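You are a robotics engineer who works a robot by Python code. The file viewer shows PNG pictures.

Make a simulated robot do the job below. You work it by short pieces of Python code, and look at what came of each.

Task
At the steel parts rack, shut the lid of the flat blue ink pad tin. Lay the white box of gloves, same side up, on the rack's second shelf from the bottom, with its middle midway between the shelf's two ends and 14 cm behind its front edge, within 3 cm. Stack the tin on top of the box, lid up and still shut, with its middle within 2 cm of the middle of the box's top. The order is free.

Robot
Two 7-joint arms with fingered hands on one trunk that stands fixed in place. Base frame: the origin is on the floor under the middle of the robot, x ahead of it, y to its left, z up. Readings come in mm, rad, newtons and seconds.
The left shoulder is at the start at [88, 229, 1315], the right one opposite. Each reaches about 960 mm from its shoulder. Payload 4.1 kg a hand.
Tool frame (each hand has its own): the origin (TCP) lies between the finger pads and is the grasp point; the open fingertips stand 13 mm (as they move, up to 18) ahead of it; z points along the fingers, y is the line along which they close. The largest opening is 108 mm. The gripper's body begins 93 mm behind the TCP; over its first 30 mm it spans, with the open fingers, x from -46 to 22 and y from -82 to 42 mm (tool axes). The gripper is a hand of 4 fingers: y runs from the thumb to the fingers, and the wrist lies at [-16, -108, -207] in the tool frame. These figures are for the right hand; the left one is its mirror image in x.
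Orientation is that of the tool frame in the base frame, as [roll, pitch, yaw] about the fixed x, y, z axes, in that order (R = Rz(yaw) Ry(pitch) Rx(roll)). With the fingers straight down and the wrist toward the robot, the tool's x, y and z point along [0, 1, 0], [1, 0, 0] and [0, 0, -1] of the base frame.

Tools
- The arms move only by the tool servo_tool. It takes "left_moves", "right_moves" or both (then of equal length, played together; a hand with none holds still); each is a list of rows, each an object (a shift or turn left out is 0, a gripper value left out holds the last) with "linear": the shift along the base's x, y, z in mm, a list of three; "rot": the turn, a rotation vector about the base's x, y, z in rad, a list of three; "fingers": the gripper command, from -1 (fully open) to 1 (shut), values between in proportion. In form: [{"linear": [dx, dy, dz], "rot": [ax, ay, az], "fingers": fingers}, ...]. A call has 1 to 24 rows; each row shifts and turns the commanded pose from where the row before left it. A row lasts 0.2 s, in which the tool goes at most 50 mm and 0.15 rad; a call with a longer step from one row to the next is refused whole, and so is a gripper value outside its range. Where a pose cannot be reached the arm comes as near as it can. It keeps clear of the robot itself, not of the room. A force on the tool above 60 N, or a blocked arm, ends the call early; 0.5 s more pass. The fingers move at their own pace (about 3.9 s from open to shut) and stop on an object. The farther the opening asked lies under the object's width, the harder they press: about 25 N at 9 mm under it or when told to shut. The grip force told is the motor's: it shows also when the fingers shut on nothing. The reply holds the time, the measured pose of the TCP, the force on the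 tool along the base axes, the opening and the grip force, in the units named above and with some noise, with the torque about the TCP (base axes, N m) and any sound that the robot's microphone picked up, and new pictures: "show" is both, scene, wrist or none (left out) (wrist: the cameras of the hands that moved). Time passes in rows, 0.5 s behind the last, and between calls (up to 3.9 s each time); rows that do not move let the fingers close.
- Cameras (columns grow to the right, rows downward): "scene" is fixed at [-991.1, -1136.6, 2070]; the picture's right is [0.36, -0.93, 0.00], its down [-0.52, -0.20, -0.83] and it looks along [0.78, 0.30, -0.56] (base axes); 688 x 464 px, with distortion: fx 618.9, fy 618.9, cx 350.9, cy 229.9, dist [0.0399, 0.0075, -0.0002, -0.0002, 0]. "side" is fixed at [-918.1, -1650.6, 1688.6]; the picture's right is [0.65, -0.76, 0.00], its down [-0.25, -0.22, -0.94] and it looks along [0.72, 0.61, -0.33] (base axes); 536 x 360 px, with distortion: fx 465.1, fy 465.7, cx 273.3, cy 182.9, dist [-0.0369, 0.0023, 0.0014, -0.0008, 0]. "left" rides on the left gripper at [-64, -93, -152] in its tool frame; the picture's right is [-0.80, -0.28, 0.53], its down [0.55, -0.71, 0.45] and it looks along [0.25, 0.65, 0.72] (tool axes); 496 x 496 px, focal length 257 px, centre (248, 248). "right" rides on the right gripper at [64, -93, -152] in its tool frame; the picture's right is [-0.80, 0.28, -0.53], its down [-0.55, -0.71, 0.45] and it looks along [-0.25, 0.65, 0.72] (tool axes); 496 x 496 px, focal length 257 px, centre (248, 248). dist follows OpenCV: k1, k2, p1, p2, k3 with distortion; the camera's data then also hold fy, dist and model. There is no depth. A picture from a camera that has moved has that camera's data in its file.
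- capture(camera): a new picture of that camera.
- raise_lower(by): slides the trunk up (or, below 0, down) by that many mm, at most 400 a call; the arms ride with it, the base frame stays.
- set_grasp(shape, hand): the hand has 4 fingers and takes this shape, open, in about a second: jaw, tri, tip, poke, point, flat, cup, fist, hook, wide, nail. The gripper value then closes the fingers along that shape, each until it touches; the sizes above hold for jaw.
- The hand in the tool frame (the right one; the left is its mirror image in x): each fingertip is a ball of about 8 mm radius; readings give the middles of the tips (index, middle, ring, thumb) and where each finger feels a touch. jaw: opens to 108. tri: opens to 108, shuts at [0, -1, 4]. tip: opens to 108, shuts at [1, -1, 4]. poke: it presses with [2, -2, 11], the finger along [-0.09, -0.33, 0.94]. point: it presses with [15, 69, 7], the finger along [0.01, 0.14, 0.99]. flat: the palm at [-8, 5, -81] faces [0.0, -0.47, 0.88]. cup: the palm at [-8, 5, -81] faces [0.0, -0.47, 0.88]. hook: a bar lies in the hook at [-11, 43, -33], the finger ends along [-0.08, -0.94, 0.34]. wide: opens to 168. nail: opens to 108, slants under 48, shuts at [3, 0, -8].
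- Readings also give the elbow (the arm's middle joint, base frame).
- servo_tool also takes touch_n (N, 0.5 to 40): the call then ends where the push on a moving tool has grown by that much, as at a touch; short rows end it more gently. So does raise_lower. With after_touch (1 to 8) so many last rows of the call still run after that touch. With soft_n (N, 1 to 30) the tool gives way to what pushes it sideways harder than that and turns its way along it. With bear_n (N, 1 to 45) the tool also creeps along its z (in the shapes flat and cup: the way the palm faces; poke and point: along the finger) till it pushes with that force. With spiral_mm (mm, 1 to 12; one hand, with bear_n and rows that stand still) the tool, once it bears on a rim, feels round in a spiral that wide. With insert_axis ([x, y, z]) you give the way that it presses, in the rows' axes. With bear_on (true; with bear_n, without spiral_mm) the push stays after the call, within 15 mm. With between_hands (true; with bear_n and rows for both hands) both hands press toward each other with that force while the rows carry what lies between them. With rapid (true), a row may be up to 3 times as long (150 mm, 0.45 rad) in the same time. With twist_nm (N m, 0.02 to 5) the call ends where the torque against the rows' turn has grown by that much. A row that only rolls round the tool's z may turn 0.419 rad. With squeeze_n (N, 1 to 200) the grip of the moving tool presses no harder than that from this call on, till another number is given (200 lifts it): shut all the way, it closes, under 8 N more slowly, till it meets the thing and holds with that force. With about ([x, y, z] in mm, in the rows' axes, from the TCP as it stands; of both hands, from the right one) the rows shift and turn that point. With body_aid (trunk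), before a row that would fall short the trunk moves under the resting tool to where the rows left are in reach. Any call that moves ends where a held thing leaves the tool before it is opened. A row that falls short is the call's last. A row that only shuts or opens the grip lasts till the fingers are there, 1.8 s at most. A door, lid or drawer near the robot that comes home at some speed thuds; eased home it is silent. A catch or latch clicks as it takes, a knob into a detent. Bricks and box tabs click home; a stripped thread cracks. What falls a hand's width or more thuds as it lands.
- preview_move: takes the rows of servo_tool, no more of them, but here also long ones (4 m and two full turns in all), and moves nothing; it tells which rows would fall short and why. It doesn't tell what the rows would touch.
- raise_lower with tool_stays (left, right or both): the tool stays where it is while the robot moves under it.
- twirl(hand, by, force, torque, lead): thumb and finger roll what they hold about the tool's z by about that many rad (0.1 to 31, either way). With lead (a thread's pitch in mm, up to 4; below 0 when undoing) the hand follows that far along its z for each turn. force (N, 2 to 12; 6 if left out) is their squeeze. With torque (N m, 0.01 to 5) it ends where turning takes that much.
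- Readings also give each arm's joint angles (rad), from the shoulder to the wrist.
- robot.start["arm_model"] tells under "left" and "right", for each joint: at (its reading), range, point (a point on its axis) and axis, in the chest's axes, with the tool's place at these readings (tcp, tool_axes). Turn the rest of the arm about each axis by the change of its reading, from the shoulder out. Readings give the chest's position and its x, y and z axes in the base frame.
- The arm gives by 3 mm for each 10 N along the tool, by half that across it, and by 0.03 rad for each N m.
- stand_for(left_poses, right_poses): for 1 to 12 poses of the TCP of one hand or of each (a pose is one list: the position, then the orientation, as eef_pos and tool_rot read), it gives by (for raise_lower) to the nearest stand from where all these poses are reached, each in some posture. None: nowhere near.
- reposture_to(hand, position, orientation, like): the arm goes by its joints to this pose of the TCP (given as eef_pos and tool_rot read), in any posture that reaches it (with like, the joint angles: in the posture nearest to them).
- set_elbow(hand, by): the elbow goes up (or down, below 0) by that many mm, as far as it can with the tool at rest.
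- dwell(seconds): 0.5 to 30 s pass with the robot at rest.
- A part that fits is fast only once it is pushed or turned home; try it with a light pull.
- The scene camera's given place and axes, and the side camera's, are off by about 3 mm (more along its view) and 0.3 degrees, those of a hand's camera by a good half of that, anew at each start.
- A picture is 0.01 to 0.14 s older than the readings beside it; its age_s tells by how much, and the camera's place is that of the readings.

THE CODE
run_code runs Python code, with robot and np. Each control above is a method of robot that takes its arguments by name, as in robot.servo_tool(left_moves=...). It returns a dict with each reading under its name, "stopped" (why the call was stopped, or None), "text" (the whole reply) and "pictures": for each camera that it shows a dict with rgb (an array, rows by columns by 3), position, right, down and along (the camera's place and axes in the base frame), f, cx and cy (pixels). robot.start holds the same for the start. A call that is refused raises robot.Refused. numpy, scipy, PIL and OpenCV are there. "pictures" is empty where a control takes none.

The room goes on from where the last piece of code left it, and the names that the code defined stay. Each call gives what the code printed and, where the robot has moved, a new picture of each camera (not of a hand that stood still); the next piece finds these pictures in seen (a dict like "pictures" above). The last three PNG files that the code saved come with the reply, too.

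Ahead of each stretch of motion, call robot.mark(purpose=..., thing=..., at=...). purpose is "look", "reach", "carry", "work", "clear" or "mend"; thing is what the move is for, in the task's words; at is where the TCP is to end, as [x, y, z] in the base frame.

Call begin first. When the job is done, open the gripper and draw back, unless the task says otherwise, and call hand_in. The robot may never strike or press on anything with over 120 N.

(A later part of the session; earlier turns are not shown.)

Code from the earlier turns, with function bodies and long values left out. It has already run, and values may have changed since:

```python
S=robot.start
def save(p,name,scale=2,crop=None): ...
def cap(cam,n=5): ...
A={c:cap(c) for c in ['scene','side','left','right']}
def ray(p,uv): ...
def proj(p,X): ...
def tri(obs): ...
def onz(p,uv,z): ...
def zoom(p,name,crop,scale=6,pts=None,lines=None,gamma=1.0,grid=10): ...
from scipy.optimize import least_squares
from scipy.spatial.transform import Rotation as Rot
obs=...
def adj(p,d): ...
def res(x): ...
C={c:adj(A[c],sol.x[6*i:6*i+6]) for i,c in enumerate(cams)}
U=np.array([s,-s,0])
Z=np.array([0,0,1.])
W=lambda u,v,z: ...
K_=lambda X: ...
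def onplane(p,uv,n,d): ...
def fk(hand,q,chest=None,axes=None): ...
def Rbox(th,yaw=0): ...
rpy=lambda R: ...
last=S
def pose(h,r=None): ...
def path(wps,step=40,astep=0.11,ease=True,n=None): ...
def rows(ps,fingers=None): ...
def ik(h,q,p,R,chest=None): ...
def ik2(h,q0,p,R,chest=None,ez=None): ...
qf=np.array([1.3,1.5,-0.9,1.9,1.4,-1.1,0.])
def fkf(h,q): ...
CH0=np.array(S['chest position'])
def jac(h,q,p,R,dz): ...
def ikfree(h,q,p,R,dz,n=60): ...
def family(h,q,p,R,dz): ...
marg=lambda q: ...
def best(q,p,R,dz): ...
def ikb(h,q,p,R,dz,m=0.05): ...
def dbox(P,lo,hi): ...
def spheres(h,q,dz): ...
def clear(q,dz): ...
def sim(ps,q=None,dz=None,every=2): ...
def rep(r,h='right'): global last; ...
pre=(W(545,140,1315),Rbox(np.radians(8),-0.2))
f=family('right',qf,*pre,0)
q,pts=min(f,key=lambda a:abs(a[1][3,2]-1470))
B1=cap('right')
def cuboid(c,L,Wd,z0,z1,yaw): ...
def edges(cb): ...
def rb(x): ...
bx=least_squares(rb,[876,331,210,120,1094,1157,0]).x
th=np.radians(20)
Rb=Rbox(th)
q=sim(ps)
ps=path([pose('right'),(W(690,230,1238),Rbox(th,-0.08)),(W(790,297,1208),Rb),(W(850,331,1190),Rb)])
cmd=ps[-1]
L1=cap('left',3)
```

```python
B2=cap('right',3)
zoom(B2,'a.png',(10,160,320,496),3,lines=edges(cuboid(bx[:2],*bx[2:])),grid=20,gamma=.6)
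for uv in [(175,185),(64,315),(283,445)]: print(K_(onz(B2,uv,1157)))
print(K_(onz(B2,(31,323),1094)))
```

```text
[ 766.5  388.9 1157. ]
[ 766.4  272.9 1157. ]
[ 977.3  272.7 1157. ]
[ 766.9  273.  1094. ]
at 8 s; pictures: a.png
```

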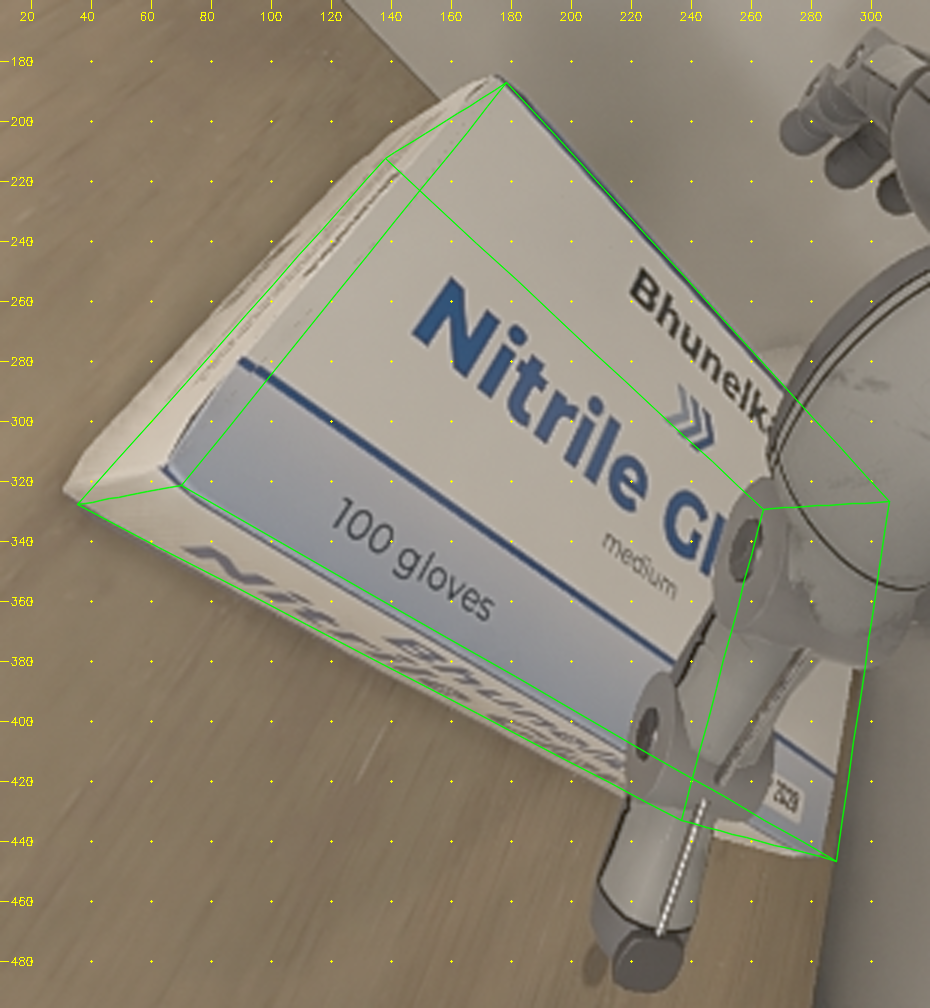

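```python
g=W(867,331,1126)
robot.mark(purpose='reach',thing='white box of gloves',at=g.tolist())
ps=path([cmd,(g,Rb)],step=25)
rr=rows(ps,-0.8)+[dict(fingers=1)]
r=rep(robot.servo_tool(right_moves=rr,squeeze_n=20));cmd=ps[-1]
print(r['text'])
L1=cap('left',3);zoom(L1,'a.png',(280,0,496,220),4,grid=0)
```

```text
stop: None t 14.1 tcp [ 867.1  330.4 1134. ] [846.7, -379.5, 1134.0] rot [-3.12, 0.354, 2.362] F [-5.3, -2.9, 16.7] T [-0.52, 0.59, -0.05] w 143.6 gf 5.0
   q [1.635, 1.049, -1.716, 1.206, 1.854, -0.665, -0.456] elb [ 602.9  -44.3 1389.7] dz 0 [(39, 'ttip-sh3'), (94, 'elbow-top')] tips [[8.2, 77.1, -8.4], [-10.3, 79.0, -8.0], [-26.9, 76.3, -7.8], [-9.8, -78.8, -5.9]]
   {'right_touch': [None, None, None, [-4.8, -62.3, -27.7]], "right joints allow a turn about the tool's z of": [0.0, -0.524]}
time: 14.1
left_eef_pos: [478.4, -84.4, 1371.6]
left_tool_rot: [-3.141, -0.001, 1.572]
left_contact_force: [0.1, 1.2, 0.2]
left_wrist_torque: [0.03, 0.02, 0.01]
left_grip_width: 107.5
left_gripper_force: 0.0
left_shape: jaw
left_fingertips: [[-8.4, 60.9, 4.4], [10.1, 61.1, 4.1], [28.5, 61.2, 0.4], [6.8, -60.8, 2.0]]
left_joint angles: [2.182, 0.689, -1.236, 2.053, 1.648, -1.637, 1.852]
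left_elbow: [380.7, 278.7, 1558.1]
right_eef_pos: [846.7, -379.5, 1134.0]
right_tool_rot: [-3.12, 0.354, 2.362]
right_contact_force: [-5.3, -2.9, 16.7]
right_wrist_torque: [-0.52, 0.59, -0.05]
right_grip_width: 143.6
right_gripper_force: 5.0
right_shape: wide
right_fingertips: [[8.2, 77.1, -8.4], [-10.3, 79.0, -8.0], [-26.9, 76.3, -7.8], [-9.8, -78.8, -5.9]]
right_touch: [-, -, -, [-4.8, -62.3, -27.7]]
right_joint angles: [1.635, 1.049, -1.716, 1.206, 1.854, -0.665, -0.456]
right_elbow: [395.0, -457.7, 1389.7]
right joints allow a turn about the tool's z of: [0.0, -0.524]
trunk travel left (down, up): [-789.0, 151.0]
chest position: [0.7, -1.7, 1282.1]
chest axes: [[1.0, -0.0001, -0.0012], [0.0001, 1.0, 0.0011], [0.0012, -0.0011, 1.0]]
at 15 s; pictures: scene, right, side, a.png
```

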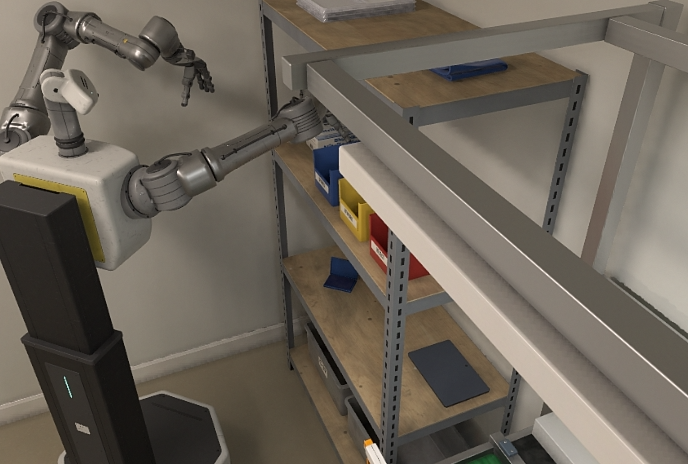

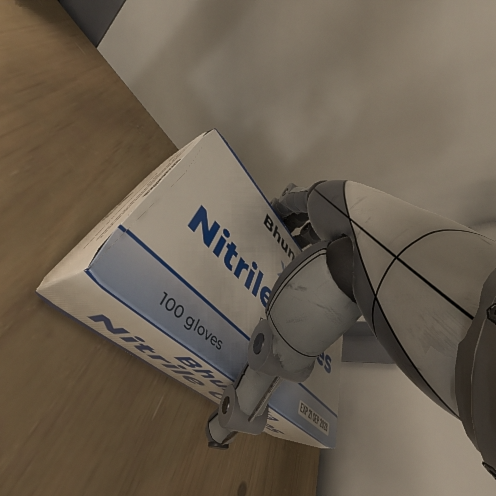

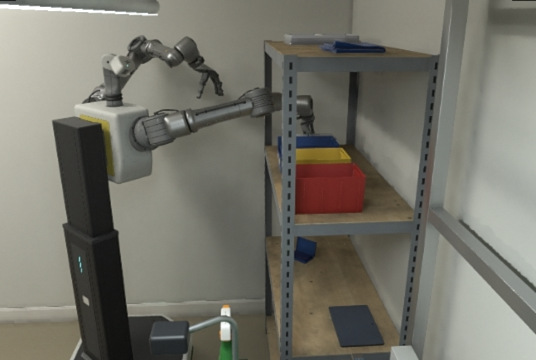

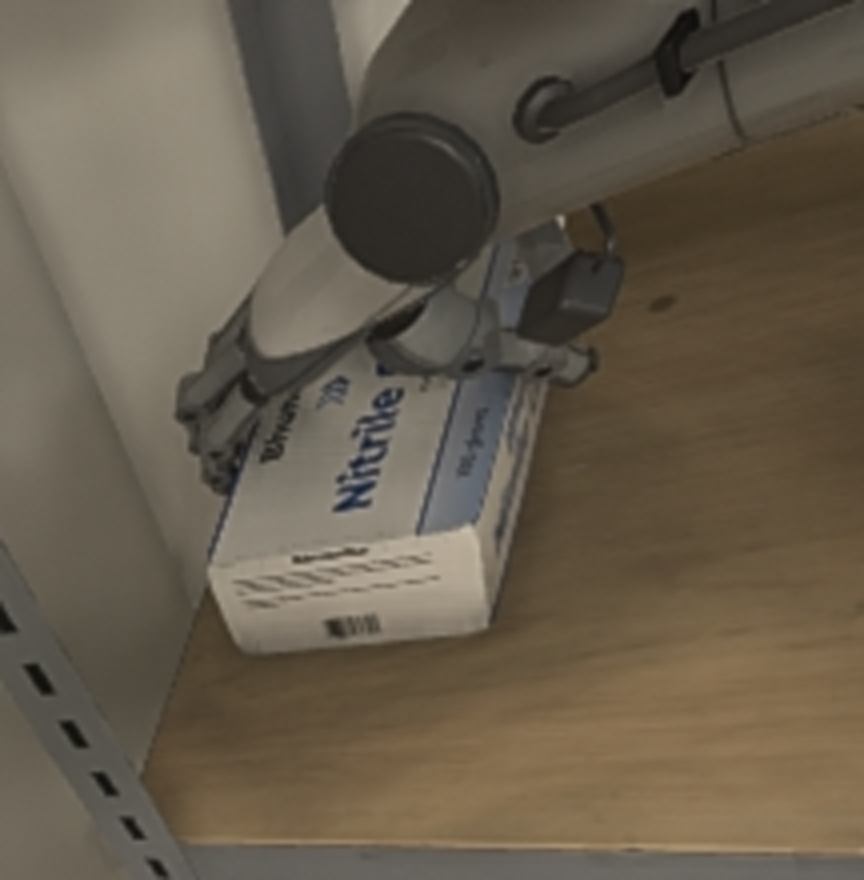

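```python
r=robot.capture(camera='right');print(r['text'])
zoom(A['right'],'a.png',(50,0,190,80),7,grid=0,gamma=.7)
sc=cap('scene',4);zoom(sc,'b.png',(140,20,240,120),9,grid=0,gamma=.7)
B3=cap('right',3);zoom(B3,'c.png',(170,150,400,470),3,grid=0,gamma=.6)
```

```text
taken
at 18 s; pictures: a.png, b.png, c.png
```

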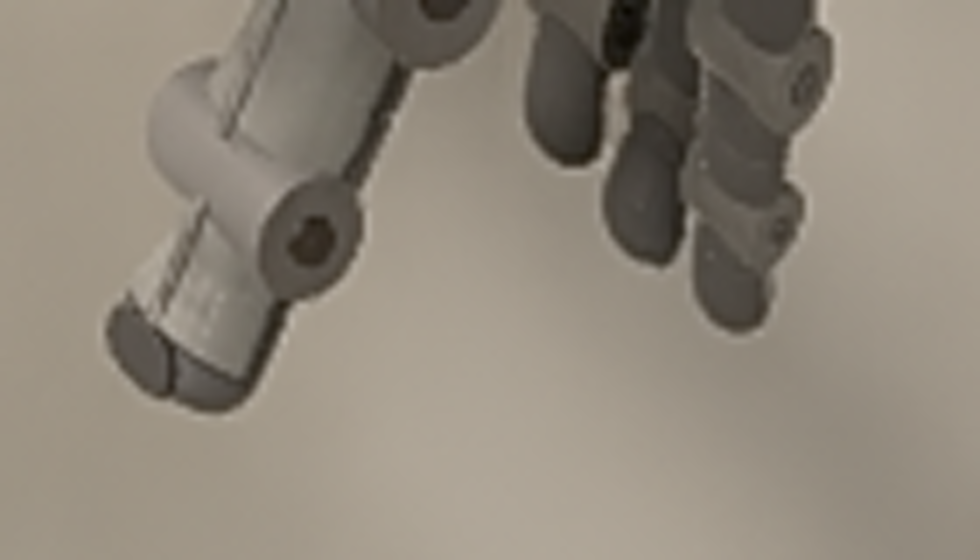

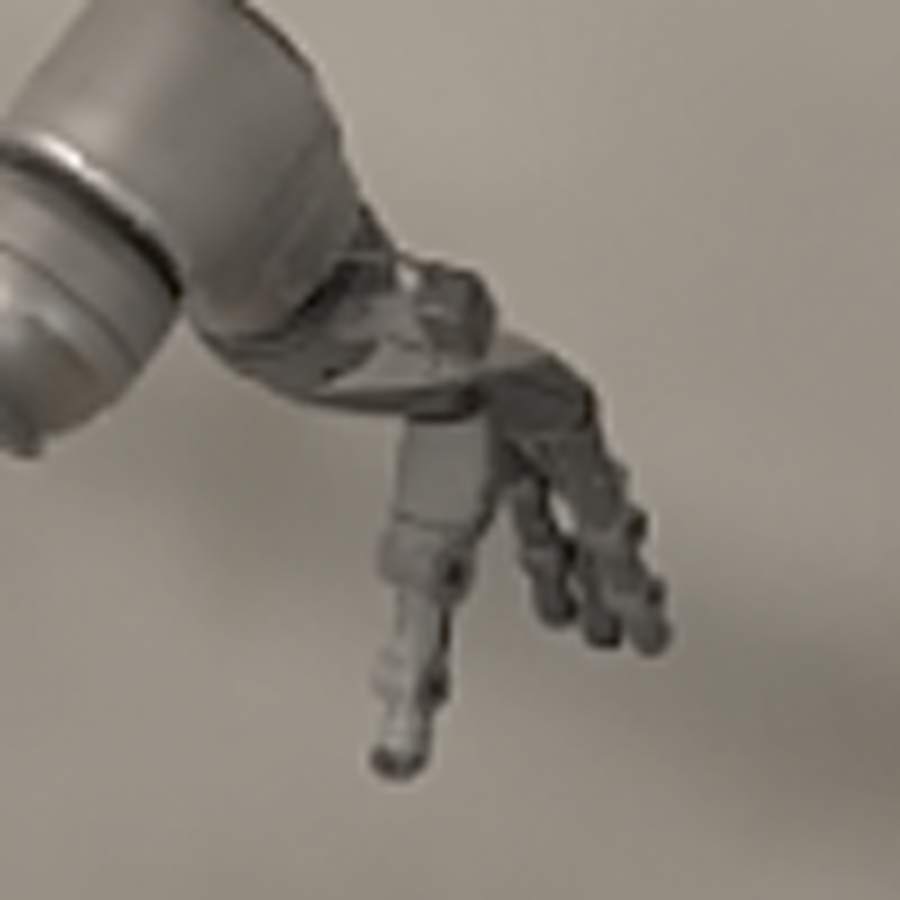

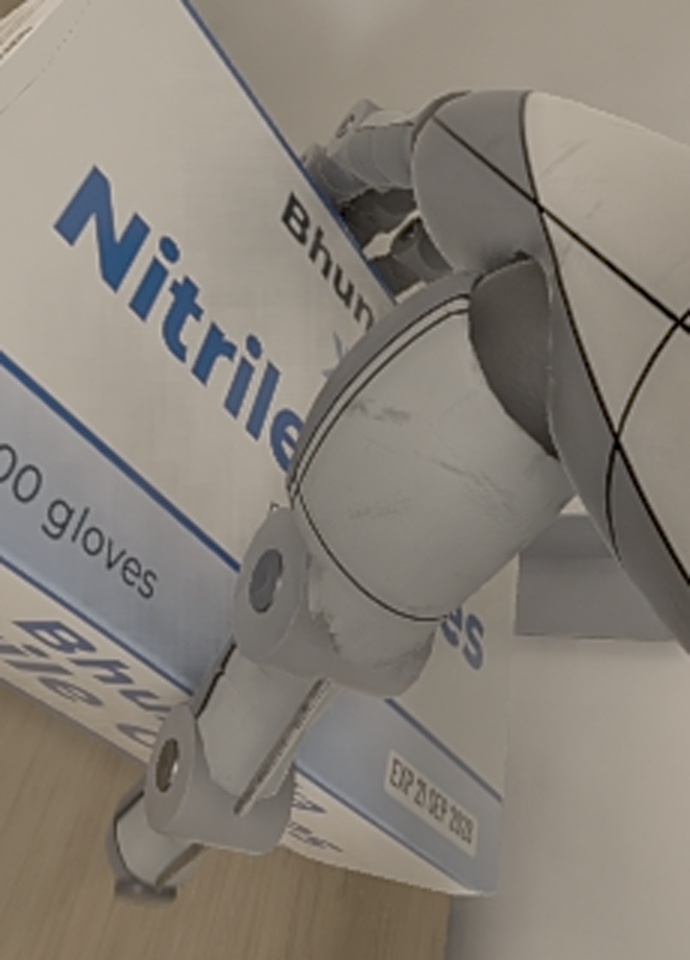

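```python
r=rep(robot.dwell(seconds=0.5))
def tipsW(r=None):
    r=r or last;p,R=pose('right',r);return p+np.array(r['right_fingertips'])@R.T
print(K_(tipsW()))
B3=cap('right',3);zoom(B3,'c.png',(10,110,360,470),3,grid=20,gamma=.6,lines=edges(cuboid([872,331],211,117,1094,1157,0)))
L1=cap('left',3);zoom(L1,'a.png',(280,0,496,220),4,grid=0,lines=edges(cuboid(bx[:2],*bx[2:])))
```

```text
stop: None t 20.4 tcp [ 867.   330.3 1133.8] [846.6, -379.5, 1133.8] rot [-3.122, 0.354, 2.361] F [-5.3, -3.3, 15.9] T [-0.5, 0.63, -0.06] w 142.6 gf 4.7
   q [1.649, 1.049, -1.74, 1.204, 1.876, -0.654, -0.463] elb [ 598.8  -41.6 1392.3] dz -1 [(40, 'ttip-sh3'), (91, 'elbow-top')] tips [[8.2, 77.1, -8.4], [-10.3, 79.0, -8.0], [-26.9, 76.3, -7.8], [-9.2, -77.5, -5.9]]
   {'left_mean force': [0.03, -0.12, -0.08], 'right_mean force': [-5.08, -3.79, 16.03], 'right_touch': [None, None, None, [-4.5, -61.1, -27.9]]}
[[ 856.5  407.5 1137.4]
 [ 874.   409.5 1143.4]
 [ 889.7  406.8 1149. ]
 [ 873.4  253.  1143.9]]
at 22 s; pictures: scene, side, c.png, a.png
```

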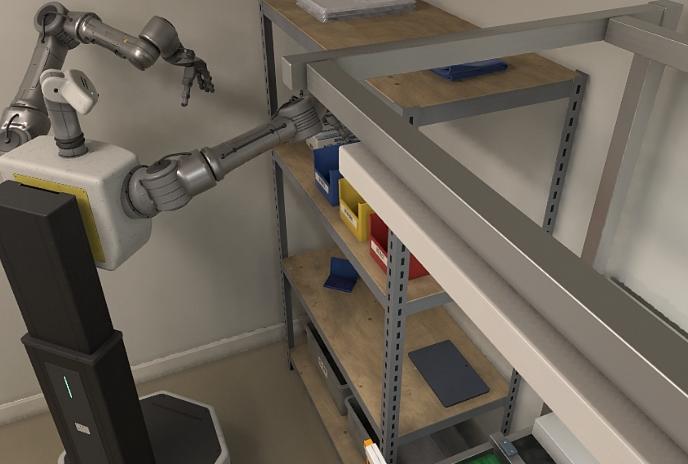

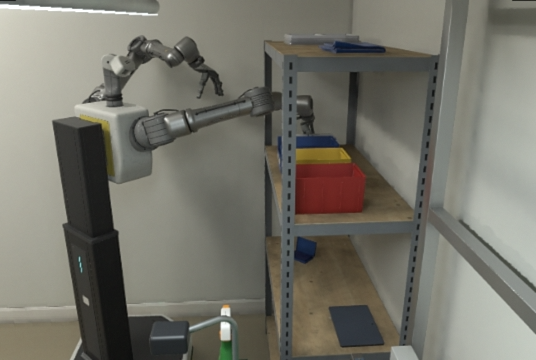

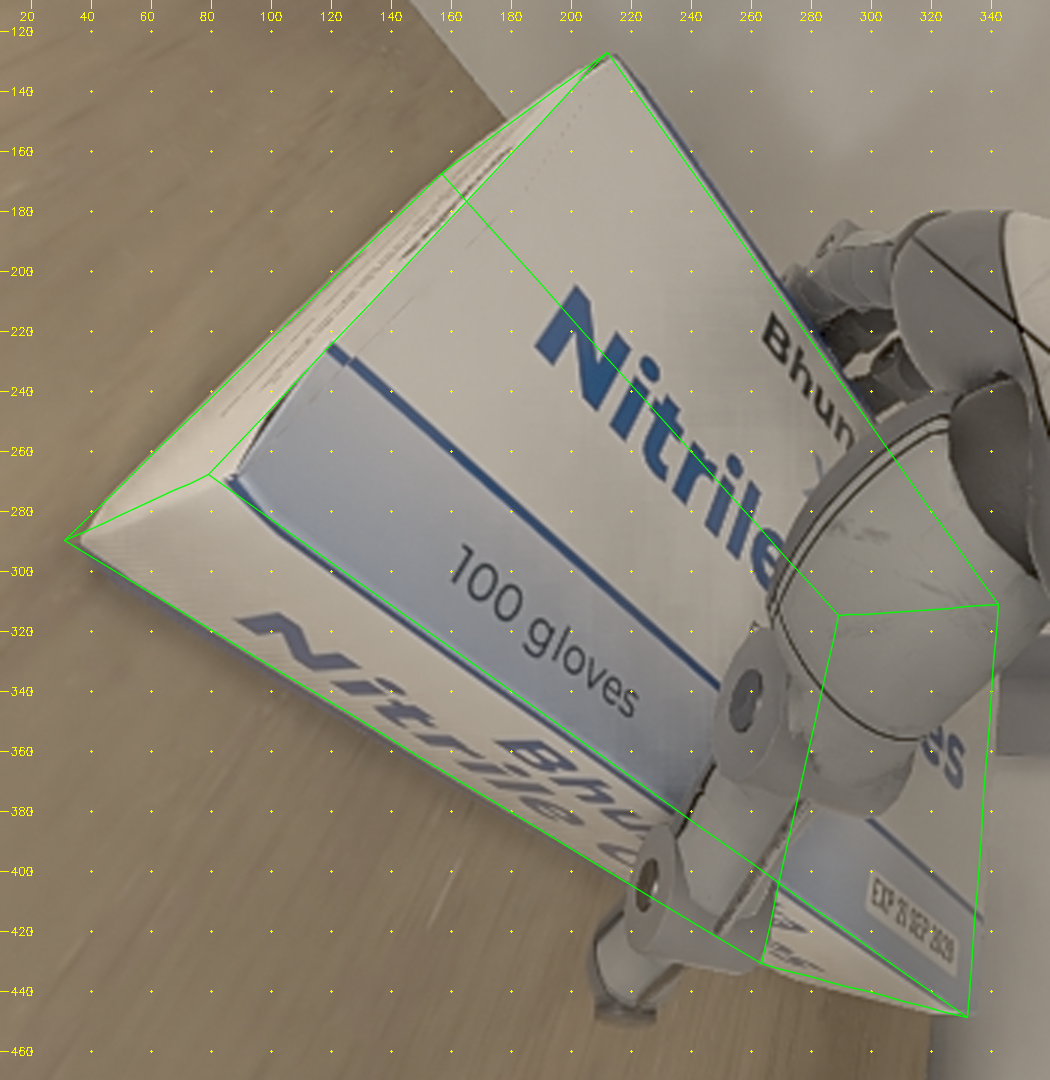

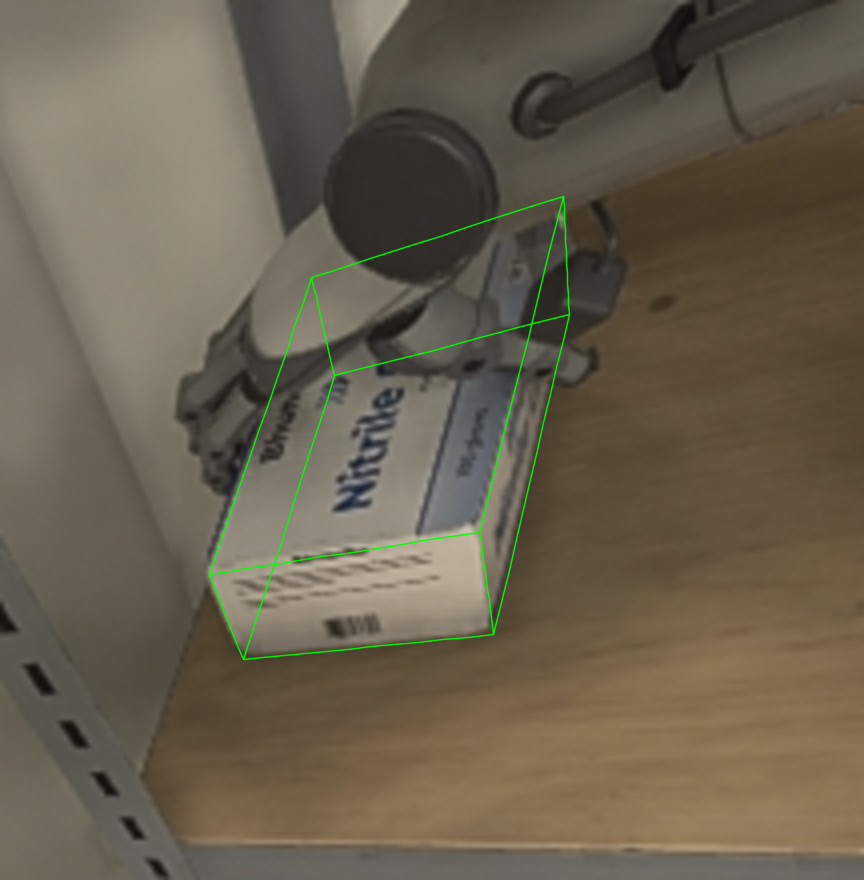

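```python
g2=W(867,324,1139);Rg=Rot.from_rotvec(-0.04*U).as_matrix()@Rb
robot.mark(purpose='mend',thing='white box of gloves',at=g2.tolist())
ps=path([cmd,(g2,Rg)],n=2)
r=rep(robot.servo_tool(right_moves=rows(ps,1)+[dict(fingers=1)]*6,squeeze_n=22));cmd=ps[-1]
print(K_(tipsW()))
B3=cap('right',3);zoom(B3,'c.png',(10,110,360,470),3,grid=20,gamma=.6,lines=edges(cuboid([872,331],211,117,1094,1157,0)))
L1=cap('left',3);zoom(L1,'a.png',(280,0,496,220),4,grid=0,lines=edges(cuboid(bx[:2],*bx[2:])))
```

```text
stop: None t 24.0 tcp [ 865.6  326.3 1141.3] [842.8, -381.3, 1141.3] rot [-3.113, 0.345, 2.369] F [1.2, 1.8, 1.6] T [0.28, -0.18, 0.08] w 126.0 gf 11.8
   q [1.66, 1.066, -1.73, 1.22, 1.88, -0.681, -0.466] elb [ 598.8  -51.4 1395.6] dz 1 [(51, 'ttip-sh3'), (85, 'elbow-top')] tips [[8.4, 73.2, -2.8], [-10.0, 68.0, -0.1], [-26.4, 67.0, -1.8], [-8.2, -66.9, -2.7]]
   {'left_mean force': [-0.07, 0.25, -0.12], 'right_mean force': [0.86, 0.92, 1.62], 'right_touch': [[10.7, 59.5, -29.4], [-9.6, 60.2, 0.4], [-27.3, 61.2, -1.7], [-6.9, -60.6, -14.8]], "right joints allow a turn about the tool's z of": [0.175, -0.524]}
[[ 856.5  399.5 1139.1]
 [ 874.7  394.4 1142.9]
 [ 889.6  393.7 1150.1]
 [ 872.6  259.6 1148.4]]
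at 24 s; pictures: scene, right, side, c.png, a.png
```

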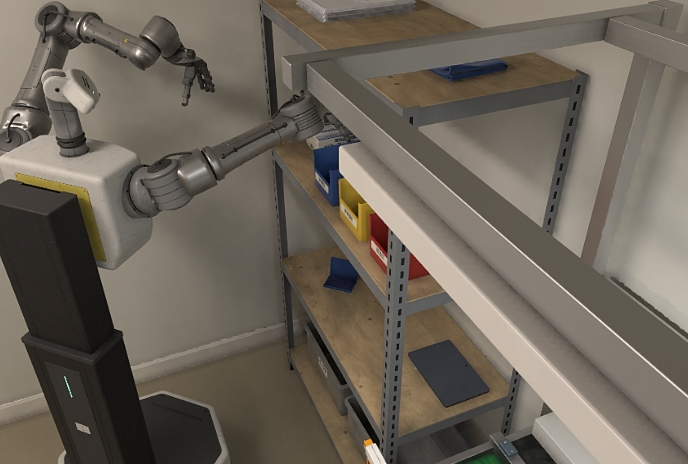

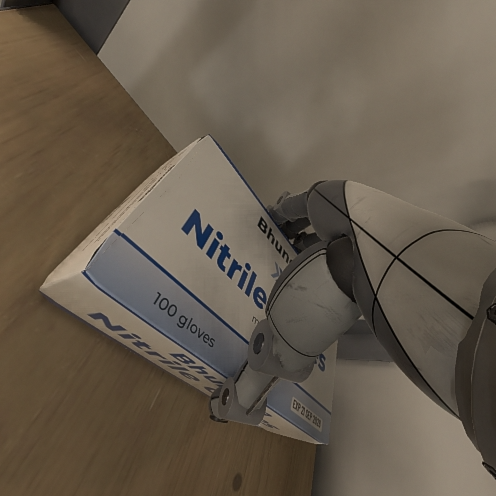

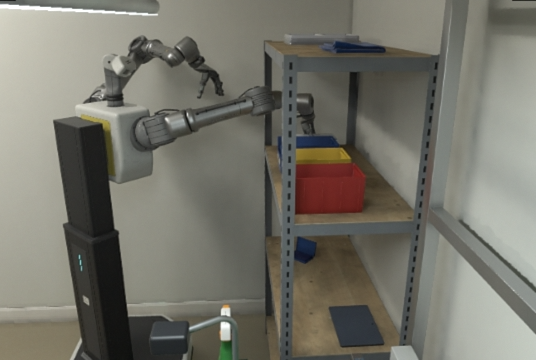

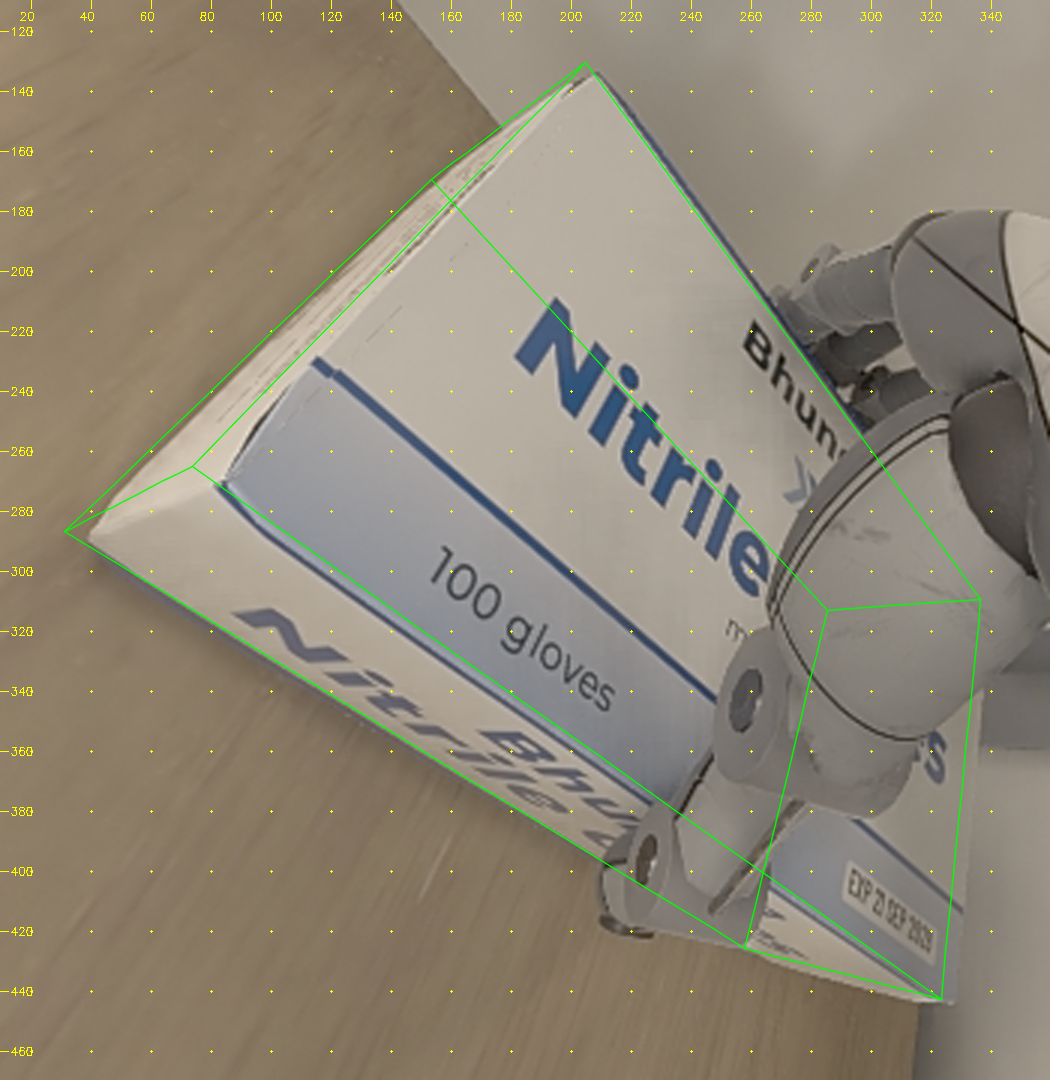

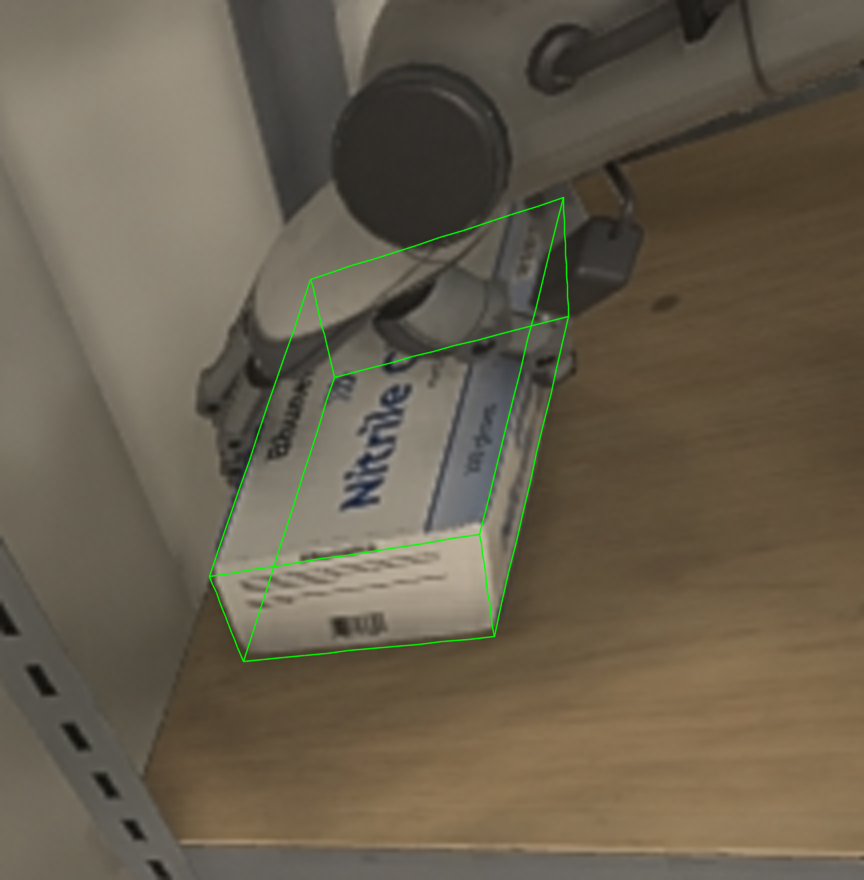

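```python
robot.mark(purpose='carry',thing='white box of gloves',at=W(785,-46,640).tolist())
ps=path([cmd,(W(866,323,1150),Rg),(W(858,316,1162),Rg)],step=8)
r=rep(robot.servo_tool(right_moves=rows(ps,1)));cmd=ps[-1]
print(K_(tipsW()))
B4=cap('right',3);zoom(B4,'c.png',(10,110,360,470),3,grid=20,gamma=.6)
L1=cap('left',3);zoom(L1,'a.png',(280,0,496,220),4,grid=10)
```

```text
stop: None t 26.3 tcp [ 857.5  316.1 1161.5] [829.9, -382.8, 1161.5] rot [-3.1, 0.346, 2.372] F [0.1, 0.2, -4.4] T [0.02, 0.03, -0.02] w 123.8 gf 21.9
   q [1.7, 1.11, -1.737, 1.288, 1.852, -0.71, -0.419] elb [ 596.7  -62.5 1409.5] dz -1 [(72, 'ttip-sh3'), (74, 'elbow-top')] tips [[8.4, 71.0, -3.4], [-9.3, 68.6, 0.4], [-26.0, 66.4, -1.9], [-7.7, -62.4, -1.1]]
   {'right_touch': [[11.6, 60.1, -29.0], [-9.7, 61.6, 0.5], [-25.9, 61.7, -2.1], [-7.0, -58.7, -9.9]], "right joints allow a turn about the tool's z of": [0.175, -0.524]}
[[ 848.3  387.1 1159.1]
 [ 866.3  384.8 1161.6]
 [ 881.2  383.  1169.5]
 [ 864.5  253.9 1167.6]]
at 26 s; pictures: scene, right, side, c.png, a.png
```

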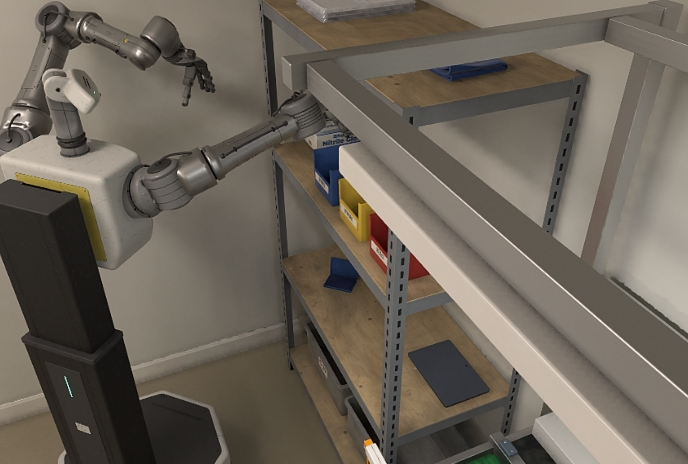

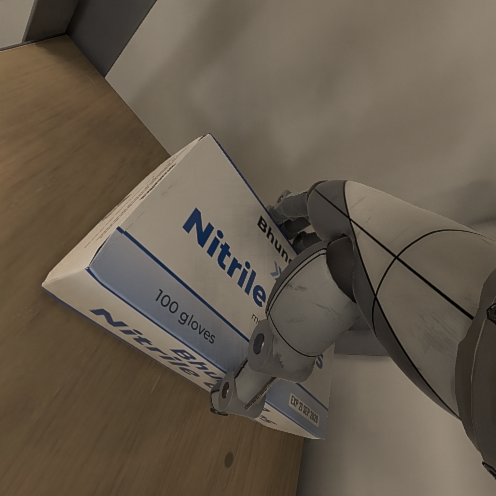

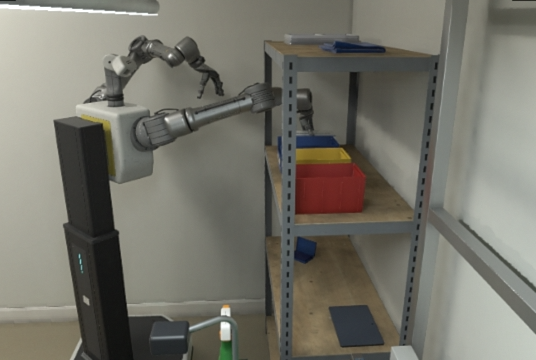

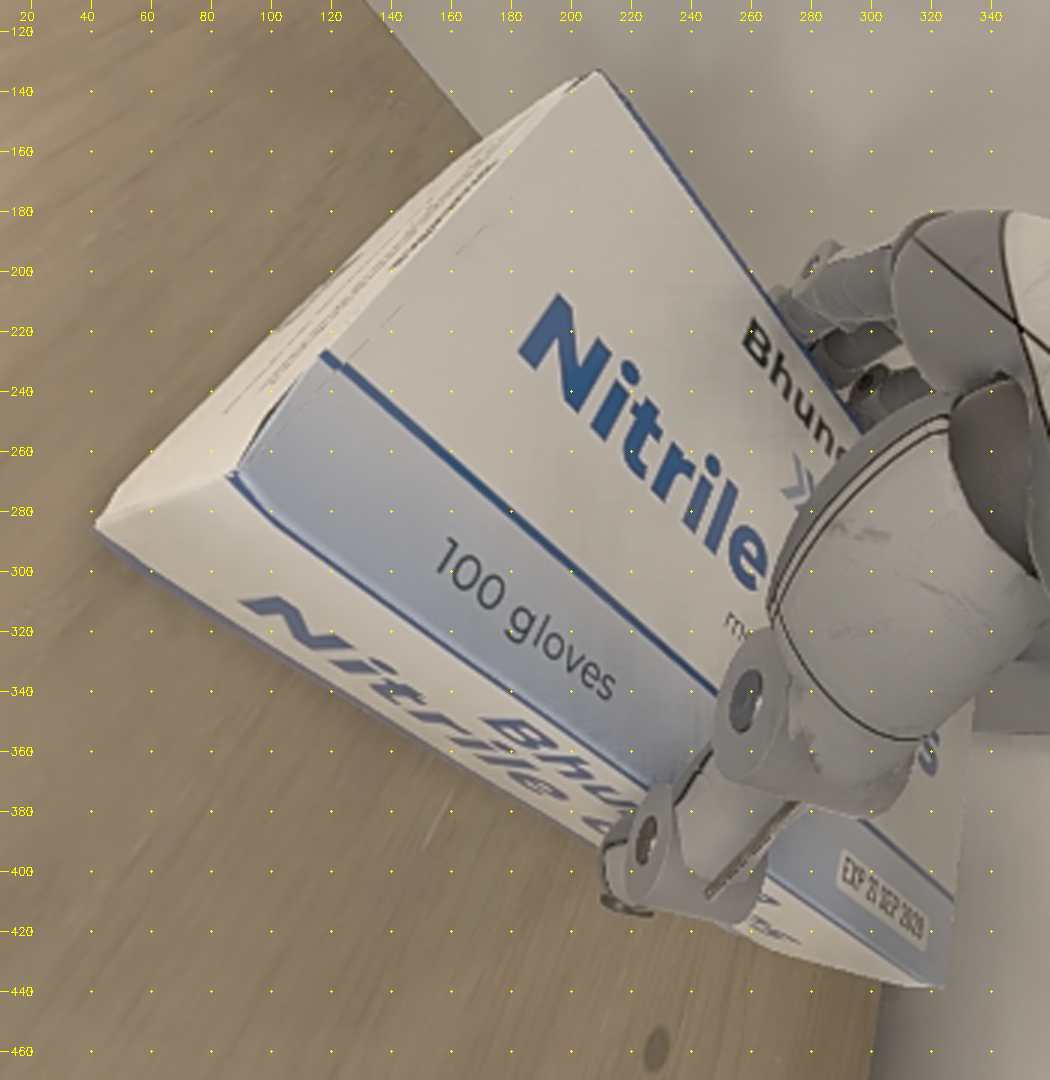

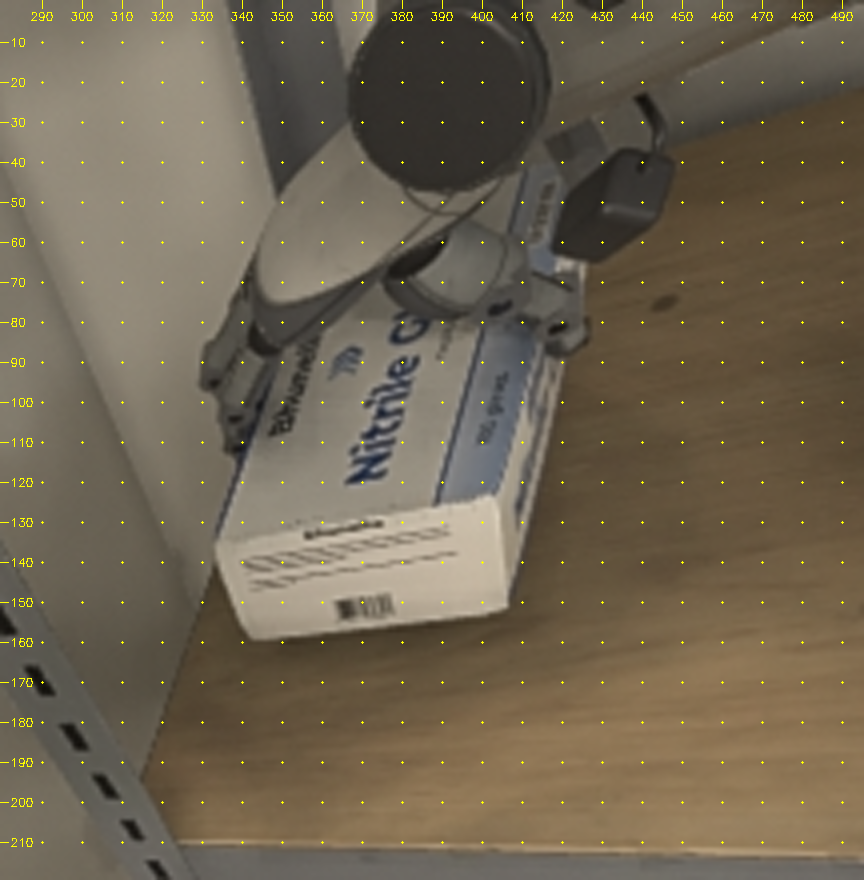

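```python
Rz=lambda a:Rot.from_rotvec([0,0,a]).as_matrix()
Rd=np.array([[0,1,0],[1,0,0],[0,0,-1.]])
def run(ps,q,dz):
    w=(999,'');em=0;mm=9
    for p,R in ps:
        q,e,pts=ikb('right',q,p,R,dz);em=max(em,e);mm=min(mm,marg(q).min())
        c=[x for x in clear(q,dz) if 'ttip-sh2' not in x[1] and 'fing-sh2' not in x[1]]
        if c: w=min(w,c[0])
    return q,(w,round(em,2),round(mm,2),K_(pts[3]).round().tolist())
for (u,v,z,yaw,dz) in [(510,280,1165,0,-400),(505,230,1110,0.2,-400),(500,200,1110,0.5,-400),(500,170,1110,0.7,-400),(500,170,1050,0.5,-350),(505,130,950,0.2,-250),(505,60,850,0,-150)]:
    q=last['right_joint angles']
    q,a=run(path([cmd,(W(735,255,1168),Rg),(W(620,245,1168),Rz(yaw*.4)@Rg),(W(u+8,(v+245)/2,1160),Rz(yaw*.9)@Rg),(W(u,v,z),Rz(yaw)@Rg)]),q,0)
    b=min(clear(q,d)[0] for d in np.linspace(0,dz,9))
    q,c=run(path([(W(u,v,z+dz),Rz(yaw)@Rg),(W(670,20,695),Rz(yaw*.3)@Rg),(W(785,-46,641),Rg)]),q,dz)
    q,d=run(path([(W(785,-46,641),Rg),(W(780,-30,710),Rg),(np.array([720,-443,700]),Rd),(np.array([698,-443,603]),Rd)]),q,dz)
    print((u,v,z,yaw,dz),'\n ',a,'\n ',b,'\n ',c,'\n ',d)
```

```text
(510, 280, 1165, 0, -400) 
  ((28, 'fing-postL'), np.float64(0.0), np.float64(0.06), [578.0, -125.0, 1466.0]) 
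  (-1, 'elbow-sh3') 
  ((-1, 'elbow-sh3'), np.float64(0.08), np.float64(0.05), [504.0, -346.0, 1012.0]) 
  ((-9, 'elbow-sh3'), np.float64(0.0), np.float64(0.05), [598.0, -156.0, 997.0])
(505, 230, 1110, 0.2, -400) 
  ((28, 'fing-postL'), np.float64(0.01), np.float64(0.05), [553.0, -143.0, 1511.0]) 
  (25, 'elbow-sh3') 
  ((22, 'elbow-sh3'), np.float64(0.08), np.float64(0.05), [504.0, -346.0, 1012.0]) 
  ((-9, 'elbow-sh3'), np.float64(0.0), np.float64(0.05), [598.0, -156.0, 997.0])
(500, 200, 1110, 0.5, -400) 
  ((27, 'fing-postL'), np.float64(0.04), np.float64(0.05), [554.0, -191.0, 1493.0]) 
  (23, 'elbow-sh3') 
  ((23, 'elbow-sh3'), np.float64(0.08), np.float64(0.05), [504.0, -346.0, 1012.0]) 
  ((-9, 'elbow-sh3'), np.float64(0.0), np.float64(0.05), [598.0, -156.0, 997.0])
(500, 170, 1110, 0.7, -400) 
  ((27, 'fing-postL'), np.float64(0.07), np.float64(0.05), [535.0, -216.0, 1511.0]) 
  (43, 'elbow-sh3') 
  ((43, 'elbow-sh3'), np.float64(0.07), np.float64(0.05), [504.0, -346.0, 1012.0]) 
  ((-9, 'elbow-sh3'), np.float64(0.0), np.float64(0.05), [598.0, -156.0, 997.0])
(500, 170, 1050, 0.5, -350) 
  ((27, 'fing-postL'), np.float64(0.08), np.float64(0.05), [568.0, -212.0, 1447.0]) 
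  (8, 'elbow-sh3') 
  ((8, 'elbow-sh3'), np.float64(0.03), np.float64(0.05), [527.0, -317.0, 1064.0]) 
  ((-21, 'elbow-sh3'), np.float64(0.0), np.float64(0.08), [607.0, -159.0, 1000.0])
(505, 130, 950, 0.2, -250) 
  ((27, 'fing-postL'), np.float64(0.16), np.float64(0.05), [594.0, -199.0, 1377.0]) 
  (-8, 'elbow-sh3') 
  ((-8, 'elbow-sh3'), np.float64(0.0), np.float64(0.11), [538.0, -336.0, 1046.0]) 
  ((-45, 'fore-sh3'), np.float64(0.0), np.float64(0.05), [615.0, -93.0, 1058.0])
(505, 60, 850, 0, -150) 
  ((27, 'fing-postL'), np.float64(0.27), np.float64(0.05), [600.0, -208.0, 1302.0]) 
  (1, 'elbow-sh3') 
  ((-10, 'fore-sh3'), np.float64(0.0), np.float64(0.14), [513.0, -336.0, 1013.0]) 
  ((-45, 'fore-sh3'), np.float64(0.0), np.float64(0.05), [602.0, -95.0, 1049.0])
at 26 s; pictures: none, as the robot has not moved
```

```python
for (u,v,z,yaw,dz) in [(510,240,1215,0.3,-520),(505,200,1215,0.5,-520),(505,160,1215,0.7,-520),(505,150,1260,0.5,-540),(505,120,1290,0.4,-560),(505,180,1290,0.3,-560)]:
    q=last['right_joint angles']
    ps=path([cmd,(W(735,255,1180),Rg),(W(620,238,(z+1180)/2),Rz(yaw*.3)@Rg),(W(u,v,z),Rz(yaw)@Rg)])
    q,a=run(ps,q,0)
    b=min(clear(q,d)[0] for d in np.linspace(0,dz,19));q1=q
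    q,c=run(path([(W(u,v,z+dz),Rz(yaw)@Rg),(W(680,50,685),Rz(yaw*.3)@Rg),(W(785,-46,641),Rg)]),q,dz)
    q,d=run(path([(W(785,-46,641),Rg),(W(780,-30,710),Rg),(np.array([720,-443,700]),Rd),(np.array([698,-443,603]),Rd)]),q,dz)
    print((u,v,z,yaw,dz),robot.preview_move(right_moves=rows(ps))['text'][:60],'\n ',a,q1.round(2),clear(q1,0),'\n ',b,'\n ',c,'\n ',d)
```

```text
(510, 240, 1215, 0.3, -520) every row is in reach
right fingertips at the last pose, as  
  ((31, 'fing-postL'), np.float64(0.0), np.float64(0.05), [535.0, -197.0, 1521.0]) [ 2.28  1.43 -2.17  2.46  1.29 -0.6   0.41] [(46, 'elbow-top'), (74, 'knuck-Lfing')] 
  (42, 'elbow-sh3') 
  ((52, 'elbow-sh3'), np.float64(0.0), np.float64(0.05), [479.0, -381.0, 853.0]) 
  ((35, 'fore-sh3'), np.float64(0.0), np.float64(0.05), [563.0, -154.0, 970.0])
(505, 200, 1215, 0.5, -520) every row is in reach
right fingertips at the last pose, as  
  ((30, 'fing-postL'), np.float64(0.02), np.float64(0.05), [497.0, -227.0, 1556.0]) [ 2.61  1.44 -2.52  2.46  1.73 -0.4  -0.16] [(80, 'elbow-top'), (99, 'knuck-Lfing')] 
  (80, 'elbow-sh3') 
  ((79, 'elbow-sh3'), np.float64(0.02), np.float64(0.05), [479.0, -382.0, 853.0]) 
  ((35, 'fore-sh3'), np.float64(0.0), np.float64(0.05), [563.0, -154.0, 970.0])
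(505, 160, 1215, 0.7, -520) every row is in reach
right fingertips at the last pose, as  
  ((29, 'fing-postL'), np.float64(0.0), np.float64(0.05), [496.0, -279.0, 1521.0]) [ 2.69  1.61 -2.52  2.46  2.08 -0.55 -0.68] [(83, 'elbow-top'), (115, 'knuck-Lttip')] 
  (69, 'wrist-sh3') 
  ((88, 'elbow-sh3'), np.float64(0.0), np.float64(0.05), [479.0, -382.0, 853.0]) 
  ((35, 'fore-sh3'), np.float64(0.0), np.float64(0.05), [563.0, -154.0, 970.0])
(505, 150, 1260, 0.5, -540) every row is in reach
right fingertips at the last pose, as  
  ((29, 'fing-postL'), np.float64(0.02), np.float64(0.05), [485.0, -300.0, 1517.0]) [ 2.83  1.66 -2.52  2.46  1.99 -0.68 -0.37] [(95, 'elbow-top'), (103, 'fore-Lcam')] 
  (85, 'wrist-sh3') 
  ((103, 'fore-Lcam'), np.float64(0.02), np.float64(0.05), [479.0, -382.0, 828.0]) 
  ((43, 'fore-sh3'), np.float64(0.0), np.float64(0.05), [557.0, -157.0, 960.0])
(505, 120, 1290, 0.4, -560) every row is in reach
right fingertips at the last pose, as  
  ((29, 'fing-postL'), np.float64(0.04), np.float64(0.05), [485.0, -331.0, 1479.0]) [ 2.92  1.79 -2.44  2.46  1.99 -0.9  -0.25] [(100, 'wrist-top'), (112, 'palm-Lcam')] 
  (91, 'elbow-sh3') 
  ((102, 'wrist-sh3'), np.float64(0.04), np.float64(0.05), [481.0, -381.0, 805.0]) 
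  ((52, 'fore-sh3'), np.float64(0.0), np.float64(0.05), [552.0, -159.0, 948.0])
(505, 180, 1290, 0.3, -560) every row is in reach
right fingertips at the last pose, as  
  ((29, 'fing-postL'), np.float64(0.01), np.float64(0.05), [470.0, -268.0, 1561.0]) [ 2.86  1.51 -2.52  2.46  1.81 -0.63  0.04] [(70, 'fing-Lfing'), (107, 'elbow-top')] 
  (70, 'fing-Lfing') 
  ((70, 'fing-Lfing'), np.float64(0.01), np.float64(0.05), [481.0, -381.0, 805.0]) 
  ((52, 'fore-sh3'), np.float64(0.0), np.float64(0.05), [552.0, -159.0, 948.0])
at 26 s; pictures: scene, side
```

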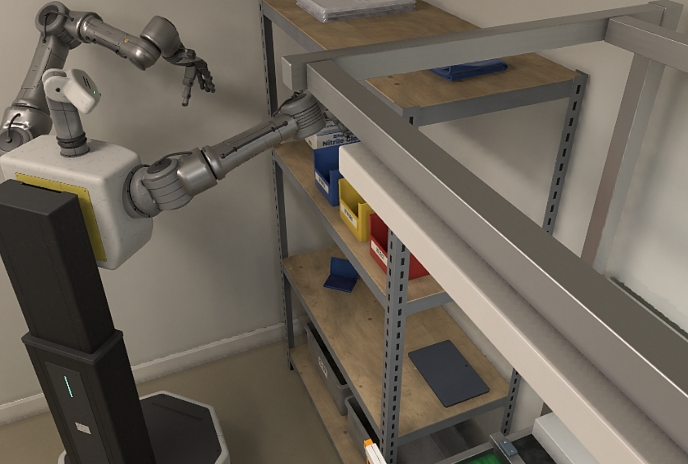

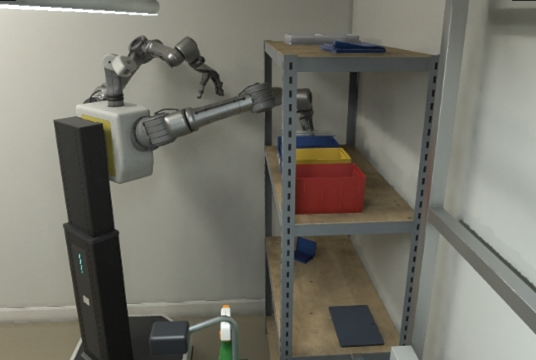

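```python
u,v,z,yaw=497,228,1230,0.4
ps=path([cmd,(W(735,255,1182),Rg),(W(620,236,1205),Rz(yaw*.3)@Rg),(W(u,v,z),Rz(yaw)@Rg)],step=30,astep=0.07)
q,a=run(ps,last['right_joint angles'],0);print(a,q.round(2),clear(q,0))
pv=robot.preview_move(right_moves=rows(ps))['text'];print(pv)
if pv.startswith('every'):
    robot.mark(purpose='carry',thing='white box of gloves',at=W(785,-46,640).tolist())
    r=rep(robot.servo_tool(right_moves=rows(ps,1)));cmd=ps[-1]
    print([clear(r['right_joint angles'],d)[0] for d in np.linspace(0,-530,12)])
```

```text
((32, 'fing-postL'), np.float64(0.01), np.float64(0.05), [489.0, -197.0, 1578.0]) [ 2.62  1.34 -2.52  2.46  1.49 -0.38  0.21] [(67, 'knuck-Lfing'), (87, 'elbow-top')]
every row is in reach
right fingertips at the last pose, as now bent (base frame): [[531.0, -121.0, 1227.0], [546.0, -130.0, 1231.0], [560.0, -136.0, 1239.0], [496.0, -251.0, 1237.0]]
stop: None t 30.5 tcp [ 497.2  228.5 1231. ] [513.2, -190.0, 1231.0] rot [-3.098, 0.345, 2.771] F [0.1, -0.9, -4.5] T [-0.07, 0.07, 0.0] w 122.4 gf 22.0
   q [2.077, 1.527, -1.801, 2.498, 1.497, -0.735, 0.19] elb [ 545.3 -219.6 1487. ] dz 0 [(48, 'elbow-top'), (64, 'knuck-Lfing')] tips [[9.2, 71.9, -2.8], [-9.0, 69.0, 0.9], [-26.0, 66.4, -1.9], [-7.8, -63.4, -0.3]]
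   {'right_touch': [[11.3, 61.8, -27.3], [-9.0, 63.5, 0.9], [-26.1, 62.4, -0.9], [-6.8, -57.6, -11.6]], "right joints allow a turn about the tool's z of": [0.0, -1.571]}
[(48, 'elbow-top'), (64, 'knuck-Lfing'), (64, 'knuck-Lfing'), (64, 'knuck-Lfing'), (64, 'knuck-Lfing'), (64, 'knuck-Lfing'), (63, 'elbow-bins'), (42, 'elbow-sh3'), (29, 'elbow-sh3'), (29, 'elbow-sh3'), (40, 'elbow-sh3'), (64, 'knuck-Lfing')]
at 31 s; pictures: scene, right, side
```

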